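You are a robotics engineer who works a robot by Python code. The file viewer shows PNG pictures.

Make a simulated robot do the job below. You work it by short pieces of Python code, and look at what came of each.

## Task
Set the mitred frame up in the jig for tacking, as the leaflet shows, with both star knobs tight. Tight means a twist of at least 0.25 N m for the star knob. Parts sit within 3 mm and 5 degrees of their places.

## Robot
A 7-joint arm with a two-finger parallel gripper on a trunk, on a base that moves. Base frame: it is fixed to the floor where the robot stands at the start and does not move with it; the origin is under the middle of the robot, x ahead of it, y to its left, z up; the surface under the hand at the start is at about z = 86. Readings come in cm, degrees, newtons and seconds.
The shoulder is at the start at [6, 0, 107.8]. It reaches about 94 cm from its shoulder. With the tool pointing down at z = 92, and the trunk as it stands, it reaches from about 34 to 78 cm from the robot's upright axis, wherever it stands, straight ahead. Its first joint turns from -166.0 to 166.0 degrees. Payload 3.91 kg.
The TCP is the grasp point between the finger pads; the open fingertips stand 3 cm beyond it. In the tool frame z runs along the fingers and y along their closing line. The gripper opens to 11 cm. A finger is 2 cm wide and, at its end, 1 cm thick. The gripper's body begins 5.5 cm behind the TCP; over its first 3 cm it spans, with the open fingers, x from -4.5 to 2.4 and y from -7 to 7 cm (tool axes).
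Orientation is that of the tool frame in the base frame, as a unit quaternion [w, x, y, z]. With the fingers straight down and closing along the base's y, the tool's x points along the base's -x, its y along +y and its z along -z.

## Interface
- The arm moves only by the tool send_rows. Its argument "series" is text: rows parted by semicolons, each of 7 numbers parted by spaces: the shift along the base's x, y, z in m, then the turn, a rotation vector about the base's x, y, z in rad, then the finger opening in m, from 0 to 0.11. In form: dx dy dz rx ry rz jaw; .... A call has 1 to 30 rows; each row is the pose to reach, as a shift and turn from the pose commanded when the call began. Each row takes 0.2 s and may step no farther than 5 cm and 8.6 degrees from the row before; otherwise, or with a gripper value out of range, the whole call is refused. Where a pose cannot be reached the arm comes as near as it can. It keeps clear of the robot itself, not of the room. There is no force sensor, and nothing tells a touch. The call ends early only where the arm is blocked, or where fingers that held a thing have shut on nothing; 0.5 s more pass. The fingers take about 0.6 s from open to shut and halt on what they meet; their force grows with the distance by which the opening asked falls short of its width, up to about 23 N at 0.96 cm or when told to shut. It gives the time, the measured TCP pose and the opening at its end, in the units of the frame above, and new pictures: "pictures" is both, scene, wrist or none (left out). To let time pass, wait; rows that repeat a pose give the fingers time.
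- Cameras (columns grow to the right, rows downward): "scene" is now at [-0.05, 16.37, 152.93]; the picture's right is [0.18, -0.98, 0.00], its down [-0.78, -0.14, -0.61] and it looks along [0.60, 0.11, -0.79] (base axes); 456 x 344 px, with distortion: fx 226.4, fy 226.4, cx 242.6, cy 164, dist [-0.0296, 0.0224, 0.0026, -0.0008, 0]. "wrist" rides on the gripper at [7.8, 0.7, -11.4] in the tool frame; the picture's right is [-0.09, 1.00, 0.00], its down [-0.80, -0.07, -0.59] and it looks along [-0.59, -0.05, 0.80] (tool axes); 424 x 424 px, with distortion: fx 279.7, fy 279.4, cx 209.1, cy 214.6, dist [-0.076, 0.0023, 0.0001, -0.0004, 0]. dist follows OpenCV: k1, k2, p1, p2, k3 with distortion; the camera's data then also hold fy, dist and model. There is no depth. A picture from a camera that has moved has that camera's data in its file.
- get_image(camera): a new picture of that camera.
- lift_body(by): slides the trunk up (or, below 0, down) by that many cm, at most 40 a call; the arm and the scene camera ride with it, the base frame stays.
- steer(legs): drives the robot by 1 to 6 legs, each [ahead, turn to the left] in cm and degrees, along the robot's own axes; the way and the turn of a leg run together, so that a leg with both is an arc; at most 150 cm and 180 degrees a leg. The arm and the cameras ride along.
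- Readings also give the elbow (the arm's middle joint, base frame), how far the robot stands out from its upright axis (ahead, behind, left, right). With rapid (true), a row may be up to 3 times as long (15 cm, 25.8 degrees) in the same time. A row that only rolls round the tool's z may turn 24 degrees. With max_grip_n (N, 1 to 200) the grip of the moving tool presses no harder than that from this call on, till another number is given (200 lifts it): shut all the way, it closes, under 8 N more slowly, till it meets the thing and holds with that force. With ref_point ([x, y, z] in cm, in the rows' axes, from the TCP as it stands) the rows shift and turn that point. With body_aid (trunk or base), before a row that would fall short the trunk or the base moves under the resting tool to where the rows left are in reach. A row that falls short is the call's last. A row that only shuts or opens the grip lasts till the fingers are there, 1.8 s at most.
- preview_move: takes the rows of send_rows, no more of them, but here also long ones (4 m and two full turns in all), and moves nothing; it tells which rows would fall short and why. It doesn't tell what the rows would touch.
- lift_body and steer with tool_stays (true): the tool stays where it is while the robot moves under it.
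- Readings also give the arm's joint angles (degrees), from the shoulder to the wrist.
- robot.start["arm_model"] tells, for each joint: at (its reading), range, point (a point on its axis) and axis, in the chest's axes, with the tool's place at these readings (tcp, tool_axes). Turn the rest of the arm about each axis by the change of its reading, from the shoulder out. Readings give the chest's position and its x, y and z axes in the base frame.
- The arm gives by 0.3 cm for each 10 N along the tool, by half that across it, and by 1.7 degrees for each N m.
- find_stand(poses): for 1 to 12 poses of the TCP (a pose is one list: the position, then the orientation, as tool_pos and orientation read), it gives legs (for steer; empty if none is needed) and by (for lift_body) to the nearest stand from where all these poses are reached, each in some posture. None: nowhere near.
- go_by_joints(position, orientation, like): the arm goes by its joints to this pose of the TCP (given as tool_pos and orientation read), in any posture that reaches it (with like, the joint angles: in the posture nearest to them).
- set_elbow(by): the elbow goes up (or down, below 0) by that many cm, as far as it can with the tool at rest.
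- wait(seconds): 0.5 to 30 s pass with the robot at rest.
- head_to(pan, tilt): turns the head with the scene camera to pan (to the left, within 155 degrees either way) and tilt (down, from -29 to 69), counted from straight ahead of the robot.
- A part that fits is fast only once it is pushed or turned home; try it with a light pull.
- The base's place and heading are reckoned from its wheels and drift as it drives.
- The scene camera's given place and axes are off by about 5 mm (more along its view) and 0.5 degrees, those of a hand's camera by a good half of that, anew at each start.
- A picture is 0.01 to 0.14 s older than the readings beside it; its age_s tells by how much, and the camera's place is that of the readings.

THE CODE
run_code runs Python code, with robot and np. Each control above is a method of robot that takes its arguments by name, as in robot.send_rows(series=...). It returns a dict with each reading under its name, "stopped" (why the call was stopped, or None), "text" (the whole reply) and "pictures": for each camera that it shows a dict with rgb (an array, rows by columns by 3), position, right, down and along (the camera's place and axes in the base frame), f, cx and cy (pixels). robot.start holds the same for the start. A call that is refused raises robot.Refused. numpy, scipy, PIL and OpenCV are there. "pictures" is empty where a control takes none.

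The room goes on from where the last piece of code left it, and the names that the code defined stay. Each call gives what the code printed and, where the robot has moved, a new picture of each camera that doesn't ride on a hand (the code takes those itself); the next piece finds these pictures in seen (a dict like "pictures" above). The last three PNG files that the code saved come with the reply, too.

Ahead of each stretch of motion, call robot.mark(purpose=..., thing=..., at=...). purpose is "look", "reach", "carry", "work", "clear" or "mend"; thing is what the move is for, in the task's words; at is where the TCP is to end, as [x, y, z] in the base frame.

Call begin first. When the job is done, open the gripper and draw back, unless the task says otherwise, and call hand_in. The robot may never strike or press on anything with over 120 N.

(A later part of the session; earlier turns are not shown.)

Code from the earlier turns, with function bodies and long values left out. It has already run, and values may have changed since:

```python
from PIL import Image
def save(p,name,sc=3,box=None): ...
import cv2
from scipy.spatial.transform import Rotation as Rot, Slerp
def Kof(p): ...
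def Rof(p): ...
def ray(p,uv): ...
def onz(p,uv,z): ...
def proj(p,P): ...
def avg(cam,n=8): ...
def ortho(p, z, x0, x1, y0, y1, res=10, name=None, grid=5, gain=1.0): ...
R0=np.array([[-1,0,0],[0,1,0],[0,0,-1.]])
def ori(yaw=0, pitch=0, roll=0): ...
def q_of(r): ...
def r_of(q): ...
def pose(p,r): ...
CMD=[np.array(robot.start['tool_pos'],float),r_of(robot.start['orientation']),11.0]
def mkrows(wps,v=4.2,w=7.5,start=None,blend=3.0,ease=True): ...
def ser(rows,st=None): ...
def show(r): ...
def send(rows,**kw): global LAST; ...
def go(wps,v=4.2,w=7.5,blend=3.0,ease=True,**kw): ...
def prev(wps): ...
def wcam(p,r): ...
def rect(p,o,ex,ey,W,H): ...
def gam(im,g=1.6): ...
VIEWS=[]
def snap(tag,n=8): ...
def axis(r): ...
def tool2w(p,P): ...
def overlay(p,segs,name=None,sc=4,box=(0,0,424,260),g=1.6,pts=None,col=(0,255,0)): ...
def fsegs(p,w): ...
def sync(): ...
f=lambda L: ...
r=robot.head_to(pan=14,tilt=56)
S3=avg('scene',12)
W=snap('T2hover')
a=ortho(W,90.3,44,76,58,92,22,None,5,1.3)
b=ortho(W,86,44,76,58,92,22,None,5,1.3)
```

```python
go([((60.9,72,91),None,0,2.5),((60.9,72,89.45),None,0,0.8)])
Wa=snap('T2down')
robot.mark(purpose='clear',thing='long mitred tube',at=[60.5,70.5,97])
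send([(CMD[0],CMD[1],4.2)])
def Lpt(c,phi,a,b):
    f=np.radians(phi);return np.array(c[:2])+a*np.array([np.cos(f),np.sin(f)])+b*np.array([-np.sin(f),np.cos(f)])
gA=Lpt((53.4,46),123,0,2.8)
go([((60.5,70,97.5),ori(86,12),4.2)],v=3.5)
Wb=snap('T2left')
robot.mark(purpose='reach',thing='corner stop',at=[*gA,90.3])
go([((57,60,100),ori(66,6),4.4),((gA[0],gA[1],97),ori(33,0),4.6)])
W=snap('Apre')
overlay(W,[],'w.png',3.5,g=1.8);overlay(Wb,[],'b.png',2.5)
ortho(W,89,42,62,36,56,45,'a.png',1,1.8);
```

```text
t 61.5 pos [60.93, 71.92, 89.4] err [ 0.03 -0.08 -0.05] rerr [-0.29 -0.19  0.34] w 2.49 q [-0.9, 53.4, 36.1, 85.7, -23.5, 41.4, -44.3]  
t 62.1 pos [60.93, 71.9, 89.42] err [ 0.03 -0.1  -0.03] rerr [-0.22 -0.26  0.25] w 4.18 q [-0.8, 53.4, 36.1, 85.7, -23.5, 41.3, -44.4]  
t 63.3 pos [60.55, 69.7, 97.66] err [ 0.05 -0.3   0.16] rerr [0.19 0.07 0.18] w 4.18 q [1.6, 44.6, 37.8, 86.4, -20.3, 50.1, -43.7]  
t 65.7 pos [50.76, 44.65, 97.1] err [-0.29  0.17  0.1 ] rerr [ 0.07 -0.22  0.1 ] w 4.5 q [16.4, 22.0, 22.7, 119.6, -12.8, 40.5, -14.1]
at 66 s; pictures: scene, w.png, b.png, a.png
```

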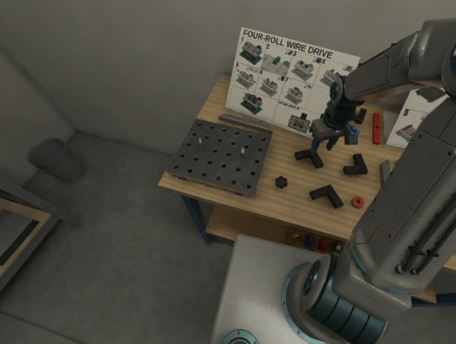

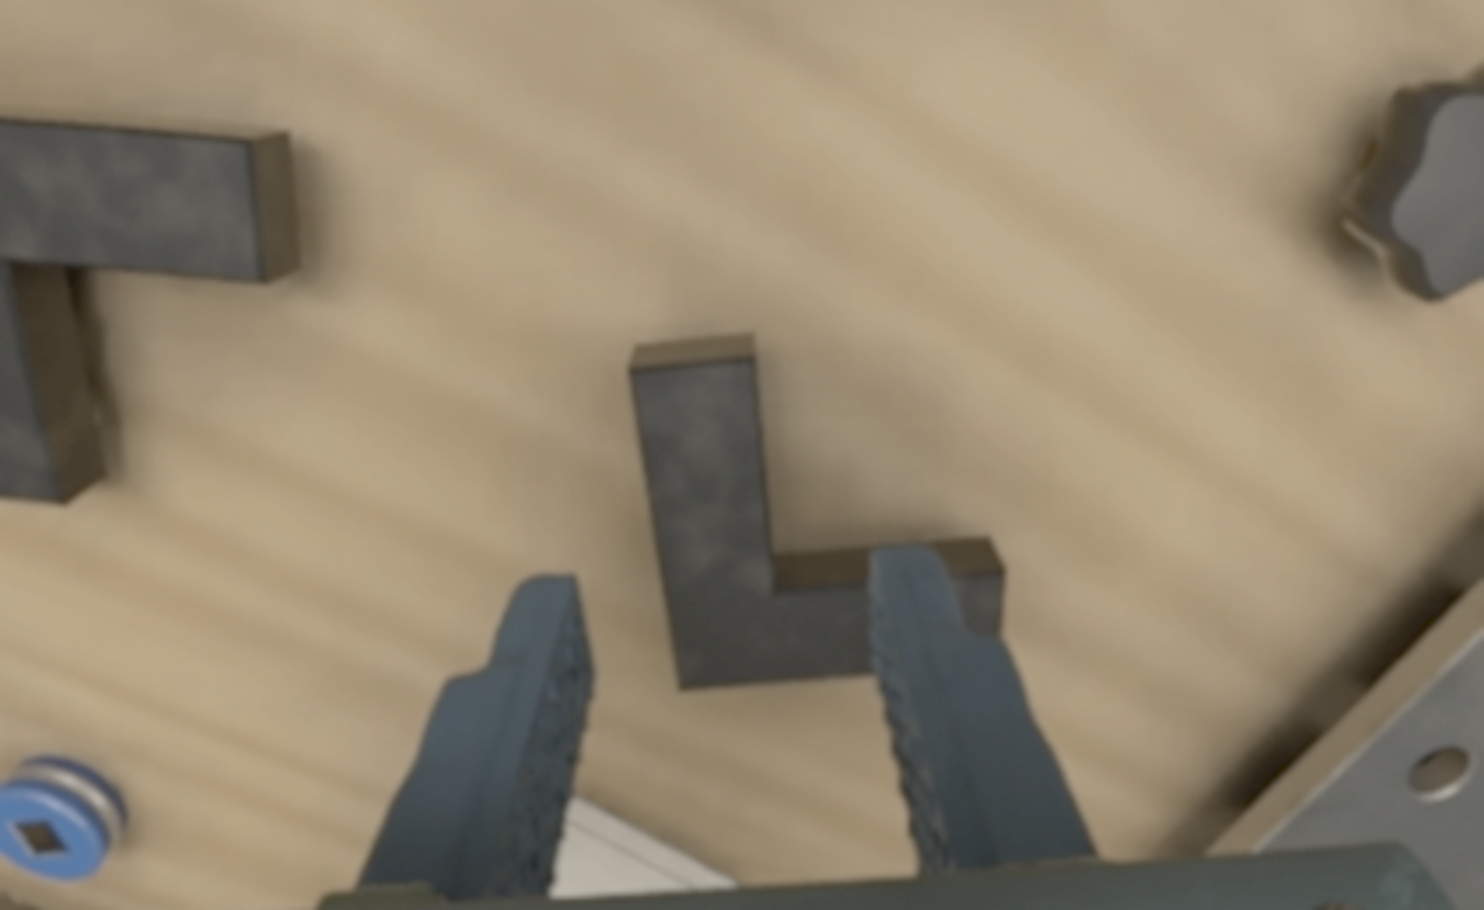

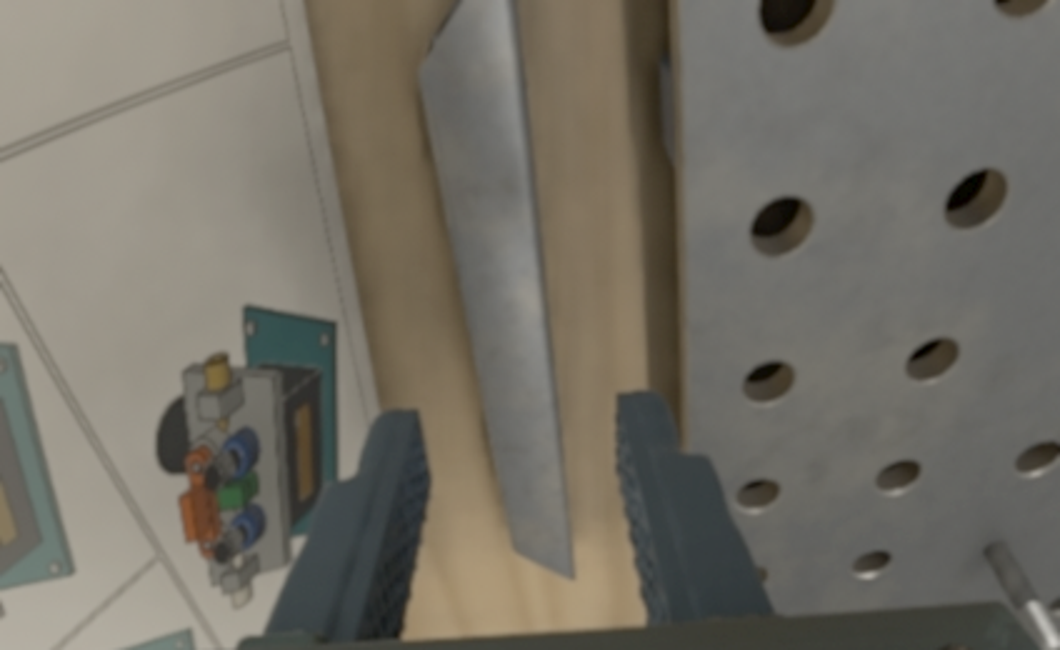

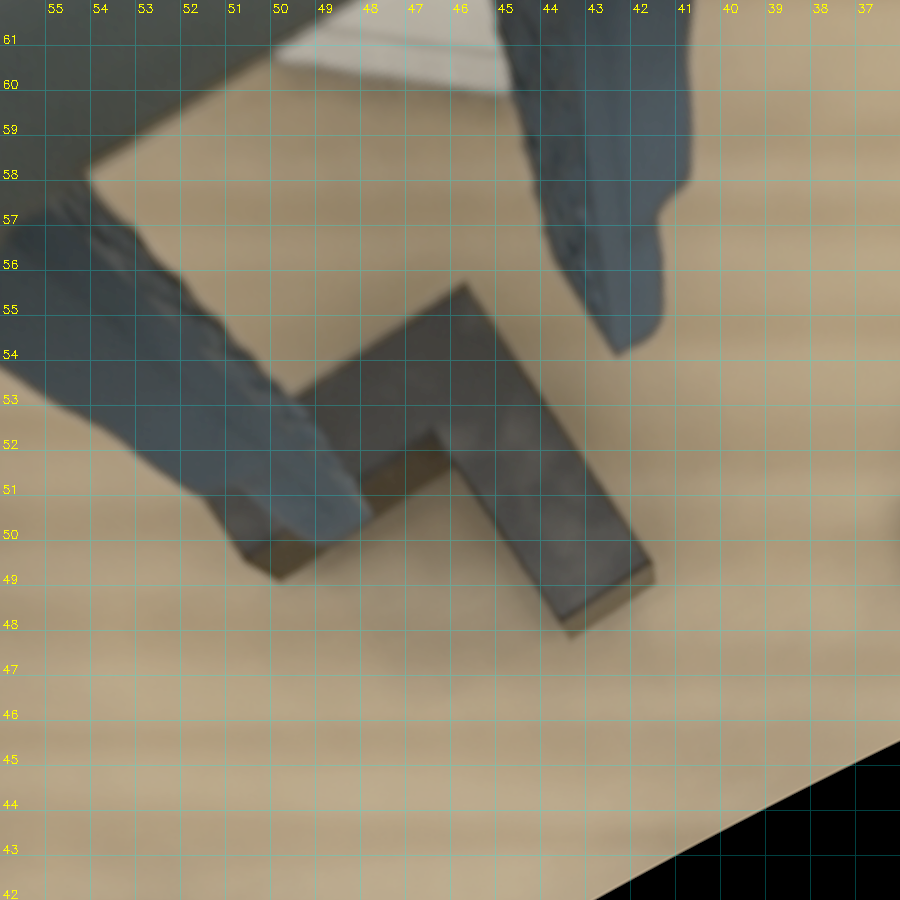

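```python
from scipy.optimize import least_squares
from scipy.ndimage import map_coordinates, gaussian_filter
HE=np.zeros(6)   # hand-eye correction in camera axes: shift cm, turn deg
def cam(p,he=None,dv=None):
    he=HE if he is None else he;dv=p.get('dv',np.zeros(6)) if dv is None else dv
    q=dict(p);R=Rof(p);pos=np.array(p['position'],float)
    if 'tp' in p:
        pos=pos+he[:3]@R;R=Rot.from_rotvec(np.radians(he[3:])).as_matrix().T@R;c=p['tp']
    else: c=pos
    D=Rot.from_rotvec(np.radians(dv[3:])).as_matrix()
    q['position']=c+D@(pos-c)+dv[:3];q['right'],q['down'],q['along']=R@D.T
    if 'tp' in p: q['tp']=c+dv[:3];q['tr']=Rot.from_matrix(D)*p['tr']
    return q
def Rp(x): return Rot.from_rotvec(np.radians([x[4],x[5],0]))*Rot.from_euler('z',x[3],degrees=True)  # x,y,z,yaw,tx,ty
def prism(poly,z0,z1):
    poly=np.array(poly,float);N=[];D=[]
    for a,b in zip(poly,np.roll(poly,-1,0)):
        n=np.array([b[1]-a[1],a[0]-b[0],0]);n/=np.linalg.norm(n);N.append(n);D.append(n[:2]@a)
    return np.array(N+[(0,0,1),(0,0,-1)]),np.array(D+[z1,-z0])
def boxp(x0,x1,y0,y1,z0,z1): return prism([(x0,y0),(x1,y0),(x1,y1),(x0,y1)],z0,z1)
def hidden(o,P,sol,m=-0.03):
    N,D=sol;num=(D+m)-N@o;den=(P-o)@N.T
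    with np.errstate(divide='ignore',invalid='ignore'): t=num/den
    t0=np.where(den<0,t,0).max(1);t1=np.where(den>0,t,1).min(1)
    return (t0<t1)&(t0<1)&(t1>0)
def gripsol(w):
    S=[boxp(-5,2.75,-7.7,7.7,-9,-5.2)]
    for s in(-1,1):
        for t,z in((1.35,3.15),(2.2,0.9),(2.7,-2)):
            y=sorted([s*(w/2-.1),s*(w/2+t)]);S.append(boxp(-1.2,1.25,y[0],y[1],-6,z))
    return S
def polyedges(poly,h,ns,zt=0,bottom=True,skip=()):
    # rows: point, tangent, normal that must face the camera (or 0)
    poly=np.array(poly,float);E=[]
    for k,(a,b,n) in enumerate(zip(poly,np.roll(poly,-1,0),ns)):
        if k in skip: continue
        t=(b-a)/np.linalg.norm(b-a)
        for s in (np.arange(n)+1)/(n+1):
            q=a+(b-a)*s;E.append([*q,zt,*t,0,0,0,0])
            if bottom:E.append([*q,zt-h,*t,0,t[1],-t[0],0])
    return np.array(E)
def circ(c,r,z,n=12):
    a=(np.arange(n)+.5)*2*np.pi/n;o=np.zeros(n)
    return np.c_[c[0]+r*np.cos(a),c[1]+r*np.sin(a),o+z,-np.sin(a),np.cos(a),o,o,o,o]
SH=dict(Lw=1.25,Ll=6.25,Lh=2.0,hr=0.8,pitch=5.0)
def mL(s):
    w,l=s['Lw'],s['Ll'];return polyedges([(-w,-w),(l,-w),(l,w),(w,w),(w,l),(-w,l)],s['Lh'],[14,5,9,9,5,14])
def sL(s): w,l,h=s['Lw'],s['Ll'],s['Lh'];return [boxp(-w,l,-w,w,-h,0),boxp(-w,w,-w,l,-h,0)]
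HOLES=[(i,j) for i in range(-2,3) for j in np.arange(-2.5,3) if not(i==0 and abs(j)==1.5)]
def mP(s): return np.vstack([circ((i*s['pitch'],j*s['pitch']),s['hr'],0) for i,j in HOLES])
def sP(s): return [boxp(-.6,.6,y-.6,y+.6,0,6.5) for y in(-7.5,7.5)]+[boxp(-12.5,12.5,-15,15,-1.3,-0.25)]
MOD={'L':(mL,sL),'P':(mP,sP)}
OBJ={'P':['P',np.array([43.05,75.9,89.7,1.4,0,0])],'A':['L',np.array([54.05,46.05,89,123.5,0,0])],'B':['L',np.array([40.6,38.7,89,128,0,0])],'C':['L',np.array([52,28.5,89,18,0,0])],'D':['L',np.array([77,29.8,89,-7,0,0])]}
def wedges(name,x=None,s=None):
    k,x0=OBJ[name];x=x0 if x is None else x;E=MOD[k][0](s or SH);M=Rp(x).as_matrix()
    return E[:,:3]@M.T+x[:3],E[:,3:6]@M.T,E[:,6:]@M.T
def visible(c,name,occ=()):
    P,T,N=wedges(name);o=c['position'];uv=proj(c,P);H,Wd=c['rgb'].shape[:2]
    d=(o-P)/np.linalg.norm(o-P,axis=1)[:,None]
    ok=(uv[:,0]>4)&(uv[:,0]<Wd-5)&(uv[:,1]>4)&(uv[:,1]<H-5)&((np.abs(N).sum(1)==0)|((N*d).sum(1)>0.15))
    for n in set(occ)|{name}:
        k,x=OBJ[n];M=Rp(x).as_matrix()
        for sol in MOD[k][1](SH): ok&=~hidden((o-x[:3])@M,(P-x[:3])@M,sol,-0.03 if n==name else 0.2)
    if 'tp' in c:
        M=c['tr'].as_matrix()
        for sol in gripsol(c['w']): ok&=~hidden((o-c['tp'])@M,(P-c['tp'])@M,sol,0)
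        ok&=uv[:,1]<257-0.047*uv[:,0]
    if 'mask' in c: ok&=np.array([cv2.pointPolygonTest(np.float32(c['mask']),(float(u),float(v)),False)<0 for u,v in uv])
    return ok
def measure(p,name,occ,rad,thr=2.0):
    c=cam(p);P,T,N=wedges(name);idx=np.where(visible(c,name,occ))[0]
    if len(idx)==0: return idx,np.zeros((0,2)),np.zeros((0,2))
    uv=proj(c,P[idx]);t=proj(c,P[idx]+.02*T[idx])-uv;t/=np.linalg.norm(t,axis=1)[:,None];n=np.c_[-t[:,1],t[:,0]]
    ss=np.arange(-rad-1,rad+1.01,.25);im=p['rgb'].astype(float);prof=0
    for o in(-1,0,1):
        q=uv[:,None]+ss[None,:,None]*n[:,None]+o*t[:,None]
        prof=prof+np.stack([map_coordinates(im[...,k],[q[...,1],q[...,0]],order=1,mode='nearest') for k in range(3)],-1)/3
    g=np.linalg.norm(gaussian_filter(prof,(0,2.5,0),order=(0,1,0),mode='nearest'),axis=2)*4/3**.5
    pk=np.zeros_like(g,bool);pk[:,4:-4]=(g[:,4:-4]>g[:,3:-5])&(g[:,4:-4]>=g[:,5:-3])
    sc=np.where(pk,g*np.exp(-.5*(ss/(rad*.8))**2),0);j=sc.argmax(1);i=np.arange(len(j));ok=(sc[i,j]>0)&(g[i,j]>thr)
    j=np.clip(j,1,len(ss)-2);a,b,cc=g[i,j-1],g[i,j],g[i,j+1];s=ss[j]+.25*.5*(a-cc)/np.minimum(a-2*b+cc,-1e-9)
    return idx[ok],(uv+s[:,None]*n)[ok],n[ok]
def fit(obs,free,shape=(),he=False,dv=False,rads=(6,3,2),sv=(.05,.1),verbose=True,sig=0.6):
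    """obs: list of (view,[names],[occluders]); free: name -> 6 prior sigmas (0 = fixed)"""
    global HE
    x00={n:OBJ[n][1].copy() for n in free};vs=list({id(o[0]):o[0] for o in obs}.values())
    for rad in rads:
        M=[(p,n,*measure(p,n,list(ns)+list(oc),rad)) for p,ns,oc in obs for n in ns]
        def unpack(z):
            k=0;X={}
            for n,sg in free.items():
                m=np.array(sg)>0;x=OBJ[n][1].copy();x[m]=z[k:k+m.sum()];k+=m.sum();X[n]=x
            s=dict(SH)
            for n in shape: s[n]=z[k];k+=1
            h=HE
            if he: h=z[k:k+6];k+=6
            D={}
            for p in vs:
                if dv: D[id(p)]=z[k:k+6];k+=6
                else: D[id(p)]=p.get('dv',np.zeros(6))
            return X,s,h,D
        z0=np.concatenate([OBJ[n][1][np.array(sg)>0] for n,sg in free.items()]+[[SH[n] for n in shape]]+([HE] if he else [])+([p.get('dv',np.zeros(6)) for p in vs] if dv else []))
        def res(z,raw=False):
            X,s,h,D=unpack(z);C={id(p):cam(p,h,D[id(p)]) for p in vs};PP={n:wedges(n,X.get(n),s)[0] for n in {m[1] for m in M}}
            r=[((proj(C[id(p)],PP[n][idx])-uv)*nn).sum(1) for p,n,idx,uv,nn in M]
            if raw: return r
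            r=np.concatenate(r);cs=max(.4,rad/6);r=np.sign(r)*cs*np.sqrt(np.log1p((r/cs)**2))/sig;out=[r]
            for n,sg in free.items(): sg=np.array(sg,float);m=sg>0;out.append((X[n]-x00[n])[m]/sg[m])
            if he: out.append(h/np.array([.2,.2,.3,.25,.25,.25]))
            if dv: out+=[D[id(p)]/np.repeat(sv,3) for p in vs]
            return np.concatenate(out)
        sol=least_squares(res,z0,max_nfev=25,x_scale=1.0,diff_step=None)
        rr=res(sol.x,True);X,s,h,D=unpack(sol.x)
        for n in X: OBJ[n][1]=X[n]
        SH.update(s);HE=np.array(h)
        for p in vs: p['dv']=np.array(D[id(p)]);p['meas']=np.vstack([m[3] for m in M if m[0] is p])
    if verbose:
        try: sd=np.sqrt(np.diag(np.linalg.inv(sol.jac.T@sol.jac)))
        except Exception: sd=np.zeros(len(z0))
        print(' | '.join('%s/%s n%d %.2f'%(m[0].get('tag','s'),m[1],len(r),np.median(np.abs(r)) if len(r) else 0) for m,r in zip(M,rr)))
        k=0
        for n,sg in free.items(): m=(np.array(sg)>0).sum();print(n,OBJ[n][1],'sd',sd[k:k+m]);k+=m
        if shape: print({n:round(float(SH[n]),3) for n in shape},sd[k:k+len(shape)]);k+=len(shape)
        if he: print('HE',HE,sd[k:k+6])
        if dv:
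            for p in vs: print('  dv',p.get('tag'),p['dv'])
def draw(p,names,name=None,sc=3.5,box=(0,0,424,260),g=1.8,occ=(),meas=True):
    c=cam(p);im=overlay(c,[],None,sc,box,g);f=lambda uv:tuple(np.round(((np.array(uv)-np.array(box[:2])+.5)*sc-.5)*16).astype(int))
    if meas:
        for u in p.get('meas',[]): cv2.circle(im,f(u),24,(255,0,0),-1,cv2.LINE_AA,4)
    for n in names:
        P=wedges(n)[0][visible(c,n,list(names)+list(occ))]
        for u in proj(c,P): cv2.circle(im,f(u),20,(0,255,0),-1,cv2.LINE_AA,4)
    if name: Image.fromarray(im).save(name)
    return im
def V(tag): return [p for p in VIEWS if p['tag']==tag][-1]
for t in('T2carry','T2carry2','T2hover','T2down'): V(t)['mask']=[(140,-5),(235,-5),(240,260),(190,260)]
fit([(V('T2hover'),['P'],[]),(V('T2left'),['P'],[])],{'P':[2,2,2,3,0,0]},rads=(8,5,3))
fit([(V('Apre'),['A'],[])],{'A':[2,2,2,5,5,5]},shape=['Lh'],rads=(5,3,2))
draw(V('Apre'),['A','P','C'],'a.png');draw(V('T2left'),['P'],'b.png');draw(V('T2carry2'),['A','B','C','D','P'],'c.png');
```

```text
T2hover/P n90 0.79 | T2left/P n83 0.56
P [43.12 75.75 89.58  1.83  0.    0.  ] sd [0.02 0.02 0.03 0.08]
Apre/A n50 0.04
A [ 53.94  45.96  89.17 123.79   0.17   0.59] sd [0.03 0.02 0.08 0.26 0.91 0.79]
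{'Lh': 1.684} [0.08]
at 66 s; pictures: a.png, b.png, c.png
```

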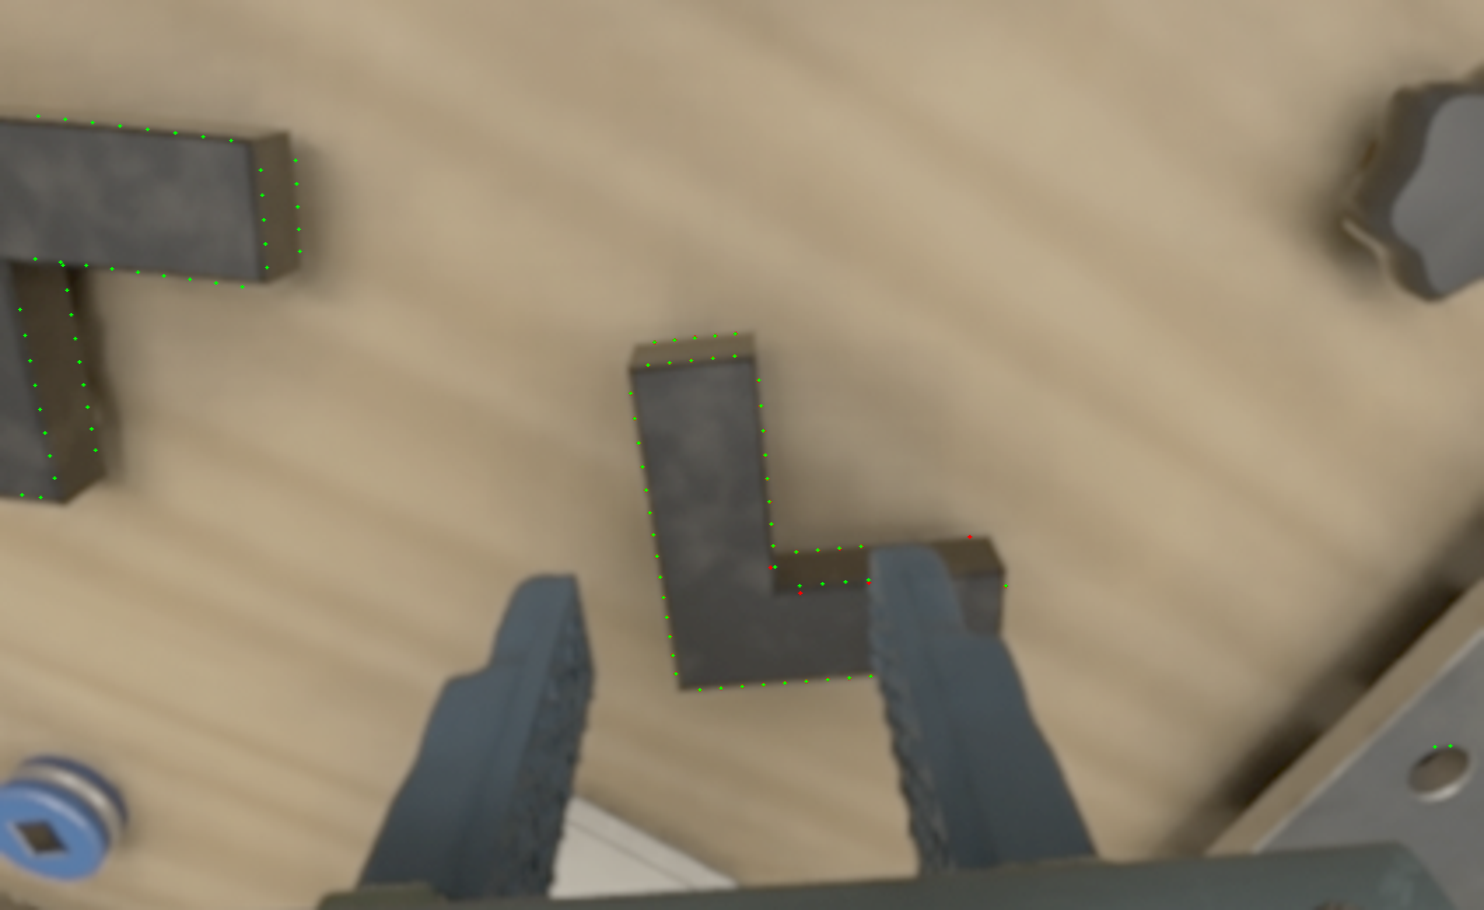

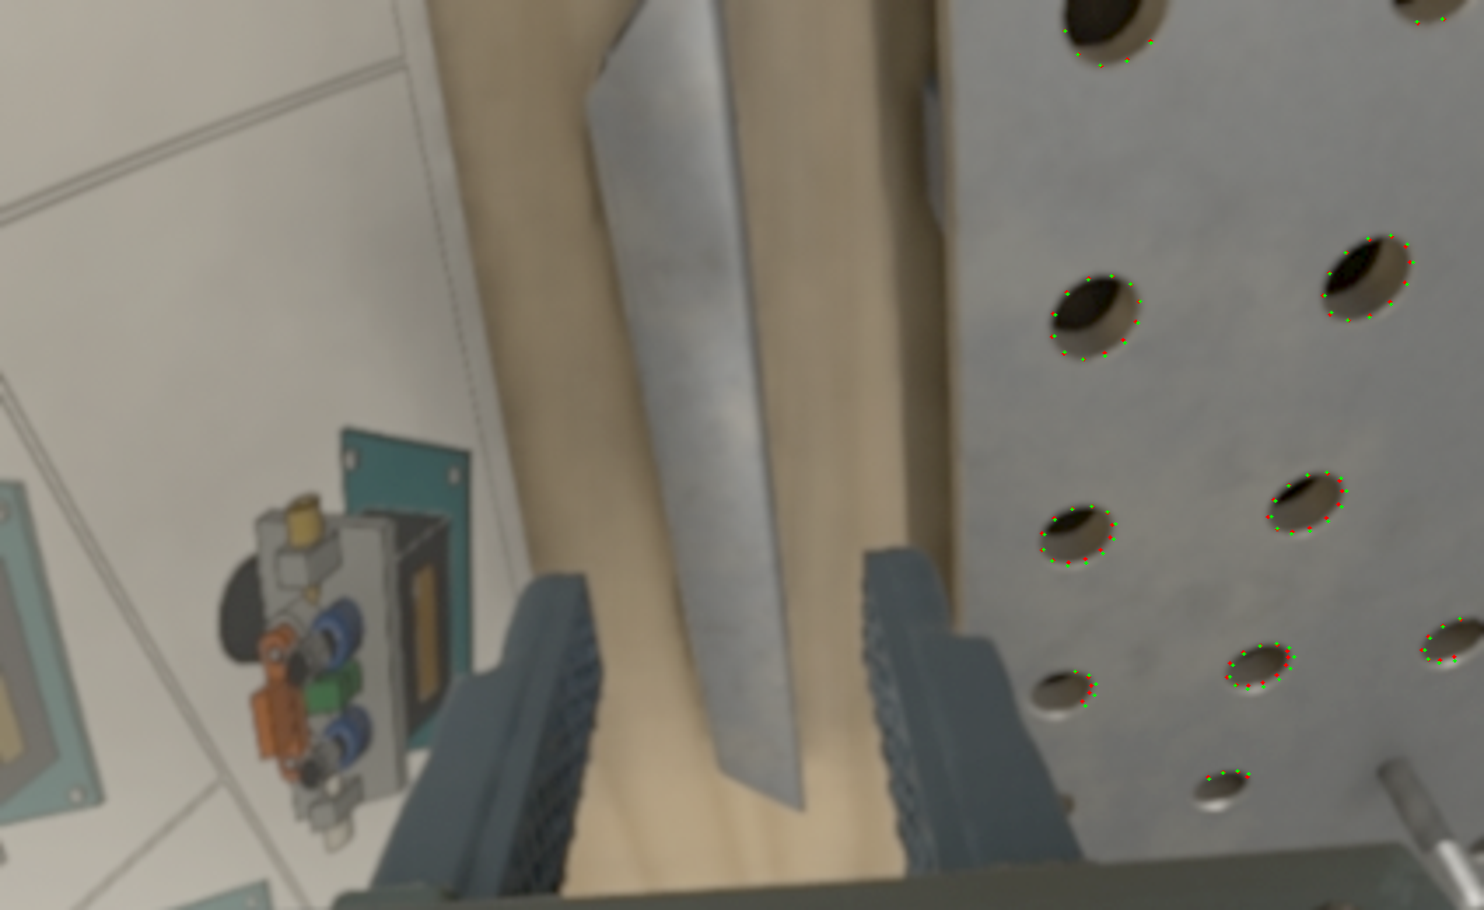

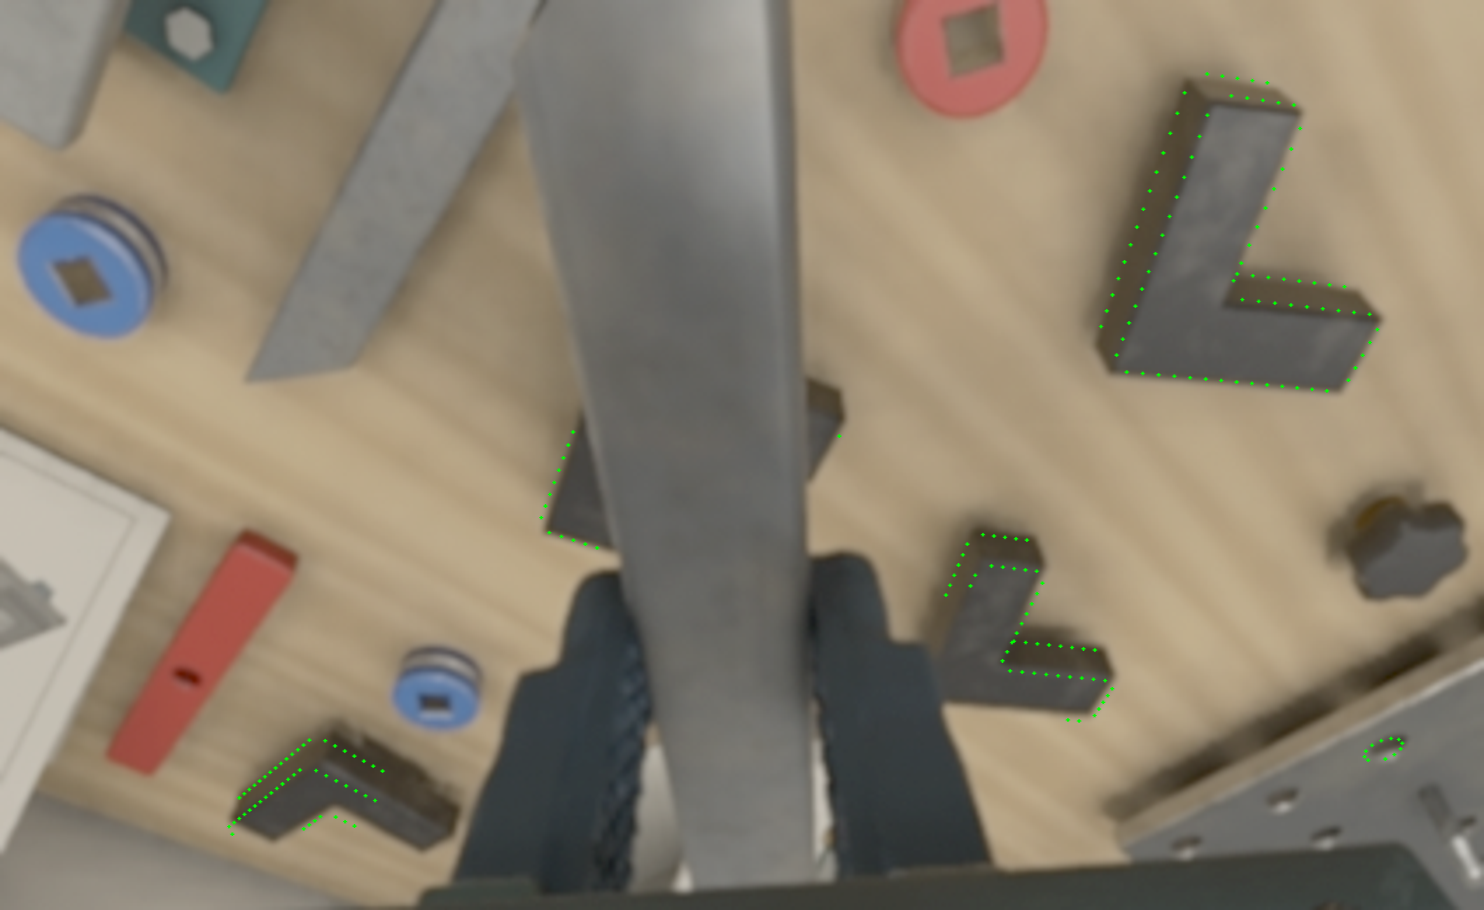

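```python
SH['hr2']=0.75
def mP(s):
    a=circ((0,0),s['hr'],0);a[:,6:8]=3*a[:,:2]/s['hr'];b=circ((0,0),s['hr2'],0);b[:,6:8]=-3*b[:,:2]/s['hr2'];e=np.vstack([a,b])
    E=np.tile(e,(len(HOLES),1));E[:,:2]+=np.repeat(np.array(HOLES)*s['pitch'],len(e),0);return E
MOD['P']=(mP,sP)
V('T2carry2')['mask']=[(140,-5),(230,-5),(235,260),(190,260)]
FL=[2,2,2,5,0,0]
OBS=[(V('T2hover'),['P'],[]),(V('T2left'),['P'],[]),(V('T2down'),['P'],[]),(V('Apre'),['A','C','P'],[]),(V('T2carry2'),['A','B','C','D','P'],[])]
import time;t0=time.time()
fit(OBS,{n:FL for n in 'PABCD'},shape=['Lh','hr','hr2'],he=True,dv=True,rads=(5,3,2))
print(time.time()-t0)
draw(V('T2down'),['P'],'b.png');draw(V('T2carry2'),['A','B','C','D','P'],'c.png');
```

```text
T2hover/P n84 0.21 | T2left/P n79 0.24 | T2down/P n18 0.26 | Apre/A n49 0.12 | Apre/C n41 0.15 | Apre/P n0 0.00 | T2carry2/A n49 0.22 | T2carry2/B n79 0.41 | T2carry2/C n20 0.17 | T2carry2/D n51 0.29 | T2carry2/P n12 0.27
P [43.18 75.82 89.7   1.45  0.    0.  ] sd [0.14 0.1  0.21 0.18]
A [ 54.07  46.06  89.02 123.55   0.17   0.59] sd [0.12 0.15 0.21 0.31]
B [ 40.83  39.23  88.71 128.55   0.     0.  ] sd [0.13 0.14 0.23 0.33]
C [52.08 28.46 89.24 19.5   0.    0.  ] sd [0.14 0.14 0.21 0.28]
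D [ 76.15  30.    89.28 -11.19   0.     0.  ] sd [0.56 0.23 0.46 1.  ]
{'Lh': 2.055, 'hr': 0.783, 'hr2': 0.775} [0.04 0.01 0.01]
HE [ 0.04 -0.04 -0.04 -0.3  -0.13  0.09] [0.13 0.16 0.18 0.12 0.13 0.16]
  dv T2hover [ 0.06  0.01 -0.04  0.03 -0.07 -0.01]
  dv T2left [-0.04 -0.02  0.05  0.02  0.06  0.02]
  dv T2down [-0.03  0.   -0.02 -0.01 -0.02 -0.01]
  dv Apre [-0.02  0.03 -0.03  0.02  0.02  0.01]
  dv T2carry2 [ 0.02 -0.02  0.04  0.02 -0.02 -0.05]
10.039109945297241
at 66 s; pictures: b.png, c.png
```

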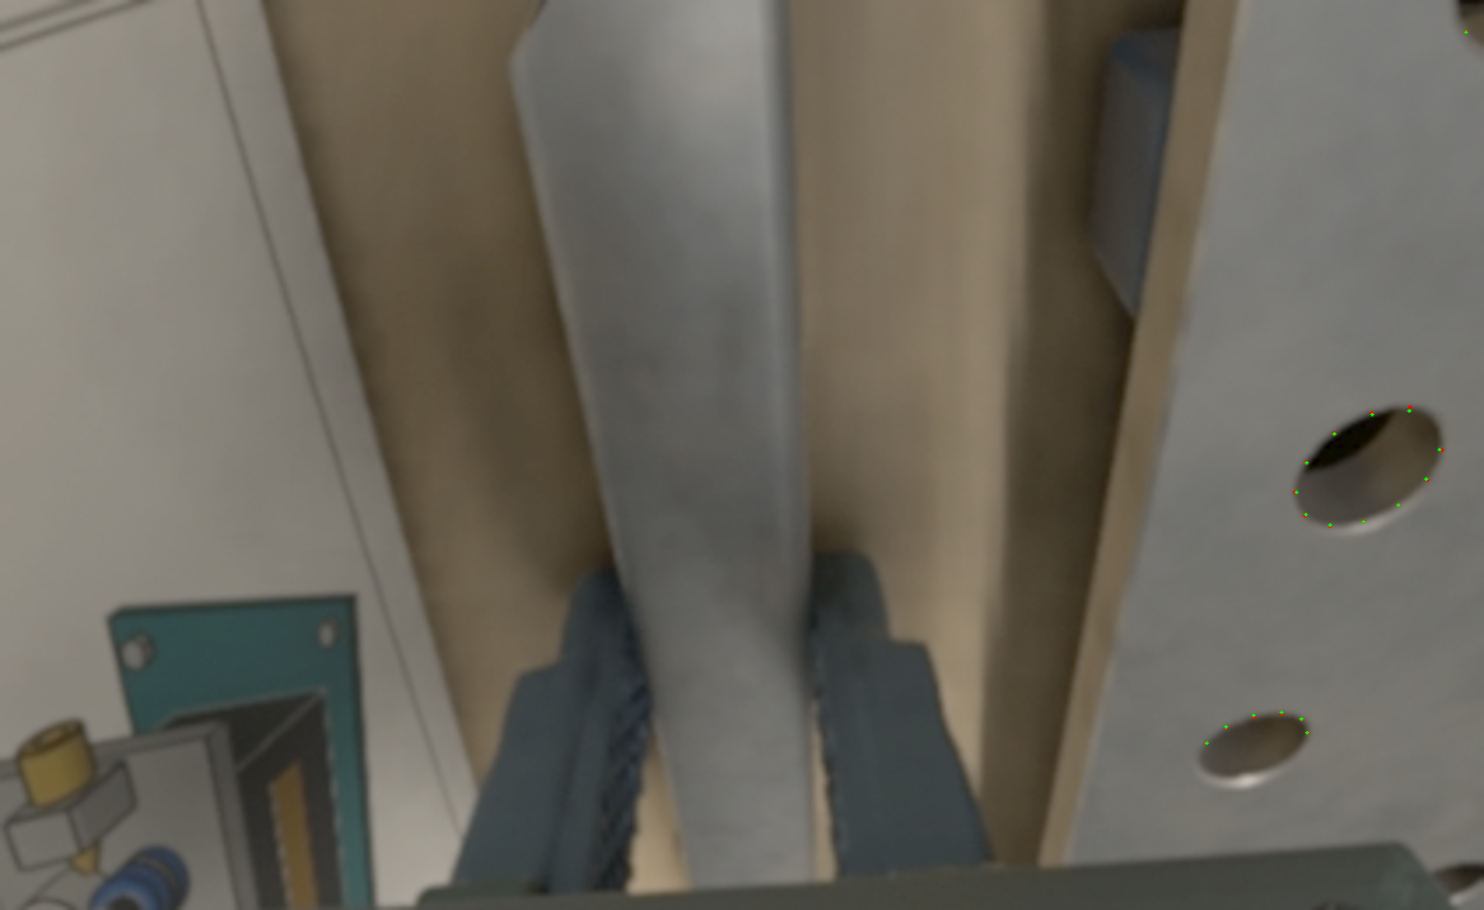

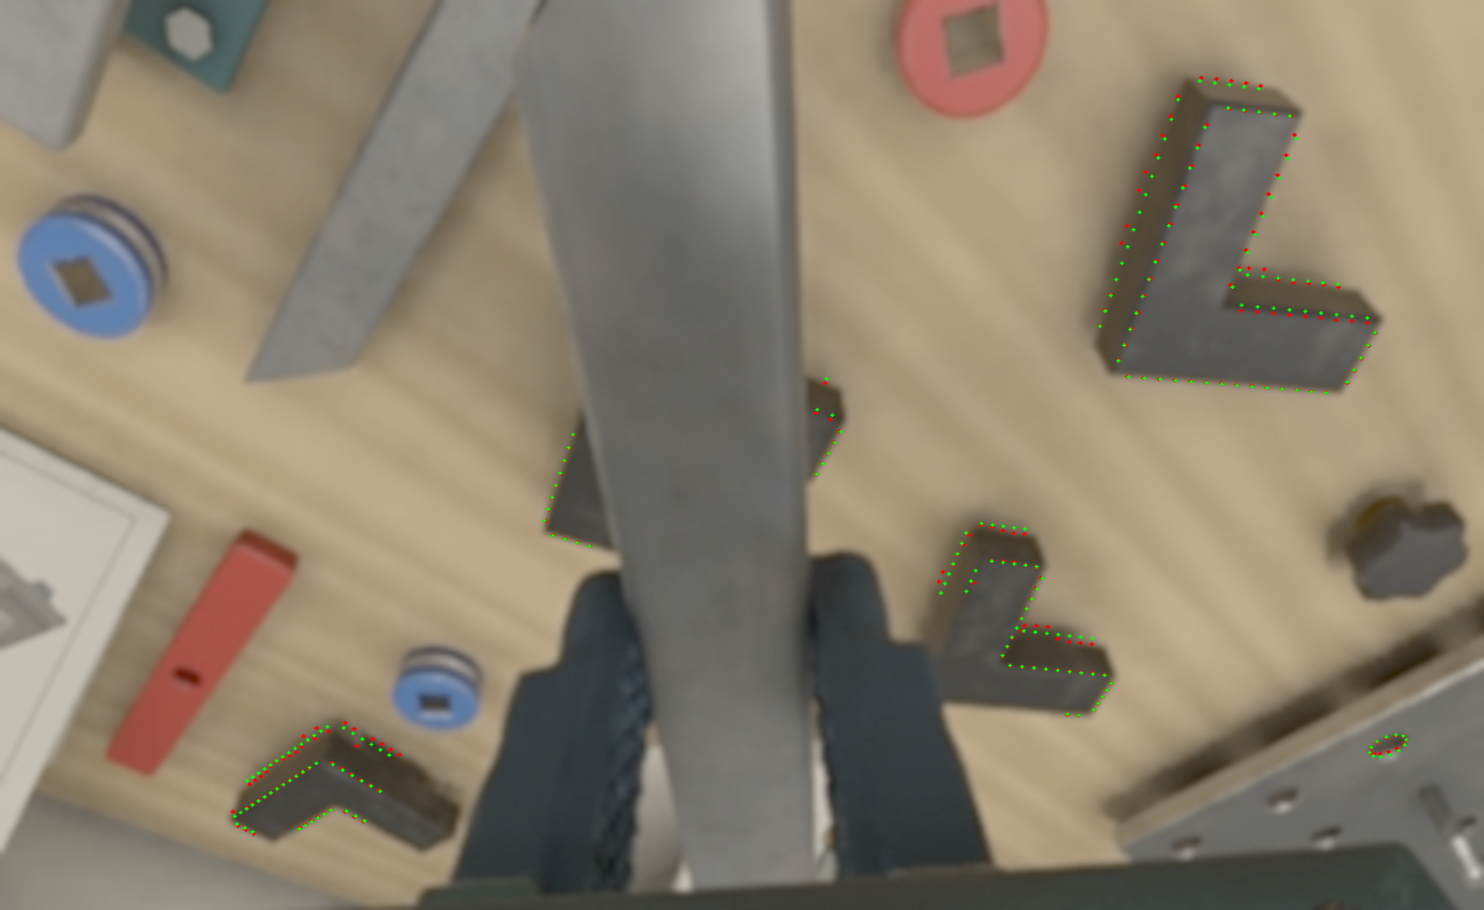

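```python
SH['Lh']=1.6
OBJ['A'][1][4:]=0
fit([(V('Apre'),['A','C'],[])],{'A':FL,'C':FL},shape=['Lh'],rads=(2,1.5))
x=OBJ['A'][1];g=np.r_[Lpt(x,x[3],0,2.7),x[2]+1.55];rg=ori(x[3]-90)
robot.mark(purpose='reach',thing='corner stop',at=g.tolist())
go([(g+[0,0,2.2],rg,4.3,2.5),(g,rg,4.3,0.9)])
Wa=snap('Aat')
OBJ['A0']=['L',OBJ['A'][1].copy()]
fit([(Wa,['A'],[])],{'A':FL},rads=(5,3,2))
def intool(p,n):
    c=cam(p);x=OBJ[n][1];return c['tr'].inv().apply(x[:3]-c['tp']),c['tr'].inv()*Rp(x)
print(intool(Wa,'A')[0])
draw(Wa,['A'],'a.png');
```

```text
Apre/A n47 0.05 | Apre/C n31 0.12
A [ 53.96  46.    89.21 123.63   0.     0.  ] sd [0.03 0.02 0.06 0.28]
C [52.09 28.44 89.22 19.48  0.    0.  ] sd [0.03 0.03 0.07 0.27]
{'Lh': 1.678} [0.06]
t 67.3 pos [51.84, 44.47, 90.7] err [ 0.13 -0.04 -0.06] rerr [-0.04 -0.25  0.08] w 4.5 q [13.1, 30.1, 18.9, 119.9, -17.5, 32.4, -10.9]  
Aat/A n33 0.18
A [ 53.94  46.04  89.26 123.8    0.     0.  ] sd [0.03 0.02 0.08 0.28]
[-2.61  0.15  1.45]
at 67 s; pictures: scene, a.png
```

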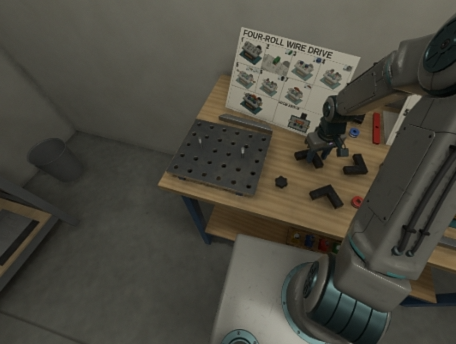

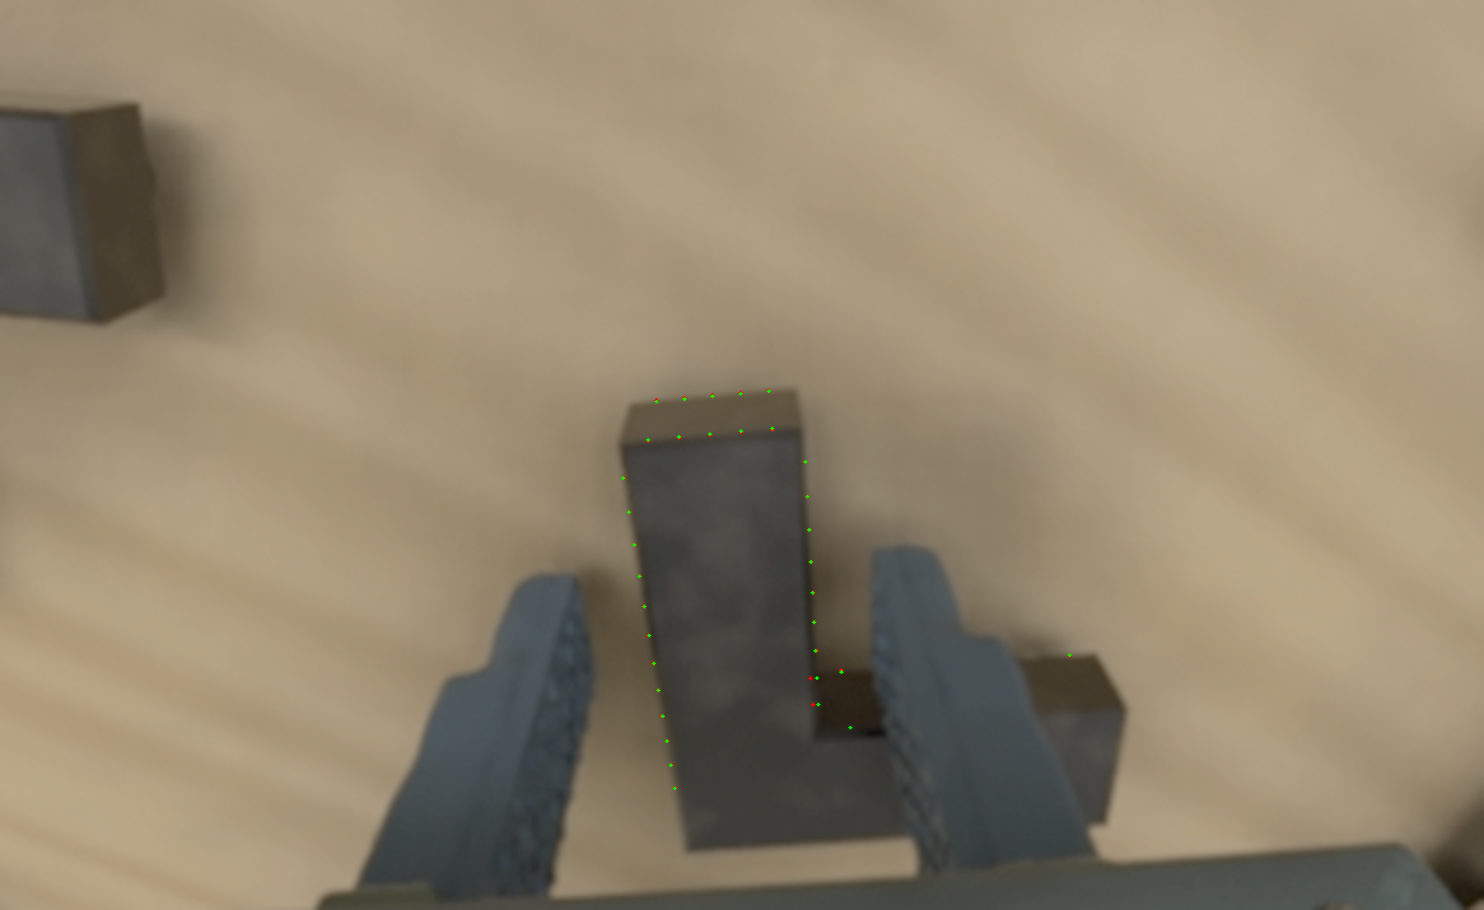

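```python
def gripsol(w):
    S=[]
    for s in(-1,1):
        for t,z in((1.3,3.12),(2.1,0.9),(2.5,-2)):
            y=sorted([s*(w/2-.03),s*(w/2+t)]);S.append(boxp(-1.15,1.2,y[0],y[1],-6,z))
    return S
send([(CMD[0],CMD[1],0)])
Wb=snap('Agrip')
fit([(Wb,['A'],[])],{'A':[2,2,2,5,5,5]},shape=['Lh'],rads=(5,3,1.5))
def pin(p,n):
    t,r=intool(p,n);print('in tool',t,(Rot.from_matrix(R0)*r).as_euler('zyx',degrees=True));return t,r
pin(Wb,'A')
def Ppt(a,b,z=0): x=OBJ['P'][1];return x[:3]+Rp(x).apply([a,b,z])
robot.mark(purpose='carry',thing='corner stop',at=Ppt(7.3,-12.5,3.2).tolist())
go([(CMD[0]+[0,0,2],None,0)],v=0.9)
Wc=snap('Alift')
def carry(p,n,tr):
    c=cam(p);pos=c['tp']+c['tr'].apply(tr[0]);R=c['tr']*tr[1];z=R.apply([0,0,1.]);ax=np.cross([0,0,1.],z);tv=ax/max(np.linalg.norm(ax),1e-12)*np.arccos(np.clip(z[2],-1,1))
    yaw=np.degrees((Rot.from_rotvec(-tv)*R).as_rotvec()[2]);OBJ[n][1]=np.r_[pos,yaw,np.degrees(tv[:2])]
TR=intool(Wb,'A');carry(Wc,'A',TR)
fit([(Wc,['A'],[])],{'A':[2,2,2,5,5,5]},shape=['Lh'],rads=(5,3,1.5));TR=pin(Wc,'A')
draw(Wb,['A'],'a.png',5,(120,80,360,260));draw(Wc,['A'],'b.png',5,(120,80,360,260));
```

```text
t 67.8 pos [51.83, 44.48, 90.68] err [ 0.12 -0.03 -0.08] rerr [-0.01 -0.36  0.08] w 2.48 q [13.1, 30.1, 18.9, 119.9, -17.6, 32.3, -10.9]  
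Agrip/A n43 0.09
A [ 54.01  46.    89.24 123.79   0.43   0.21] sd [0.03 0.02 0.04 0.16 0.58 0.4 ]
{'Lh': 1.772} [0.06]
in tool [-2.65  0.06  1.46] [90.07  0.24  0.68]
t 69.1 pos [51.73, 44.57, 92.75] err [ 0.02  0.06 -0.01] rerr [-0.22 -0.07 -0.02] w 2.48 q [13.7, 27.9, 19.8, 119.2, -16.3, 35.4, -11.9]  
Alift/A n42 0.08
A [ 54.11  45.99  91.17 123.81   0.14   0.29] sd [0.03 0.02 0.05 0.16 0.57 0.4 ]
{'Lh': 1.743} [0.06]
in tool [-2.77 -0.13  1.57] [90.21  0.1   0.5 ]
at 69 s; pictures: scene, a.png, b.png
```

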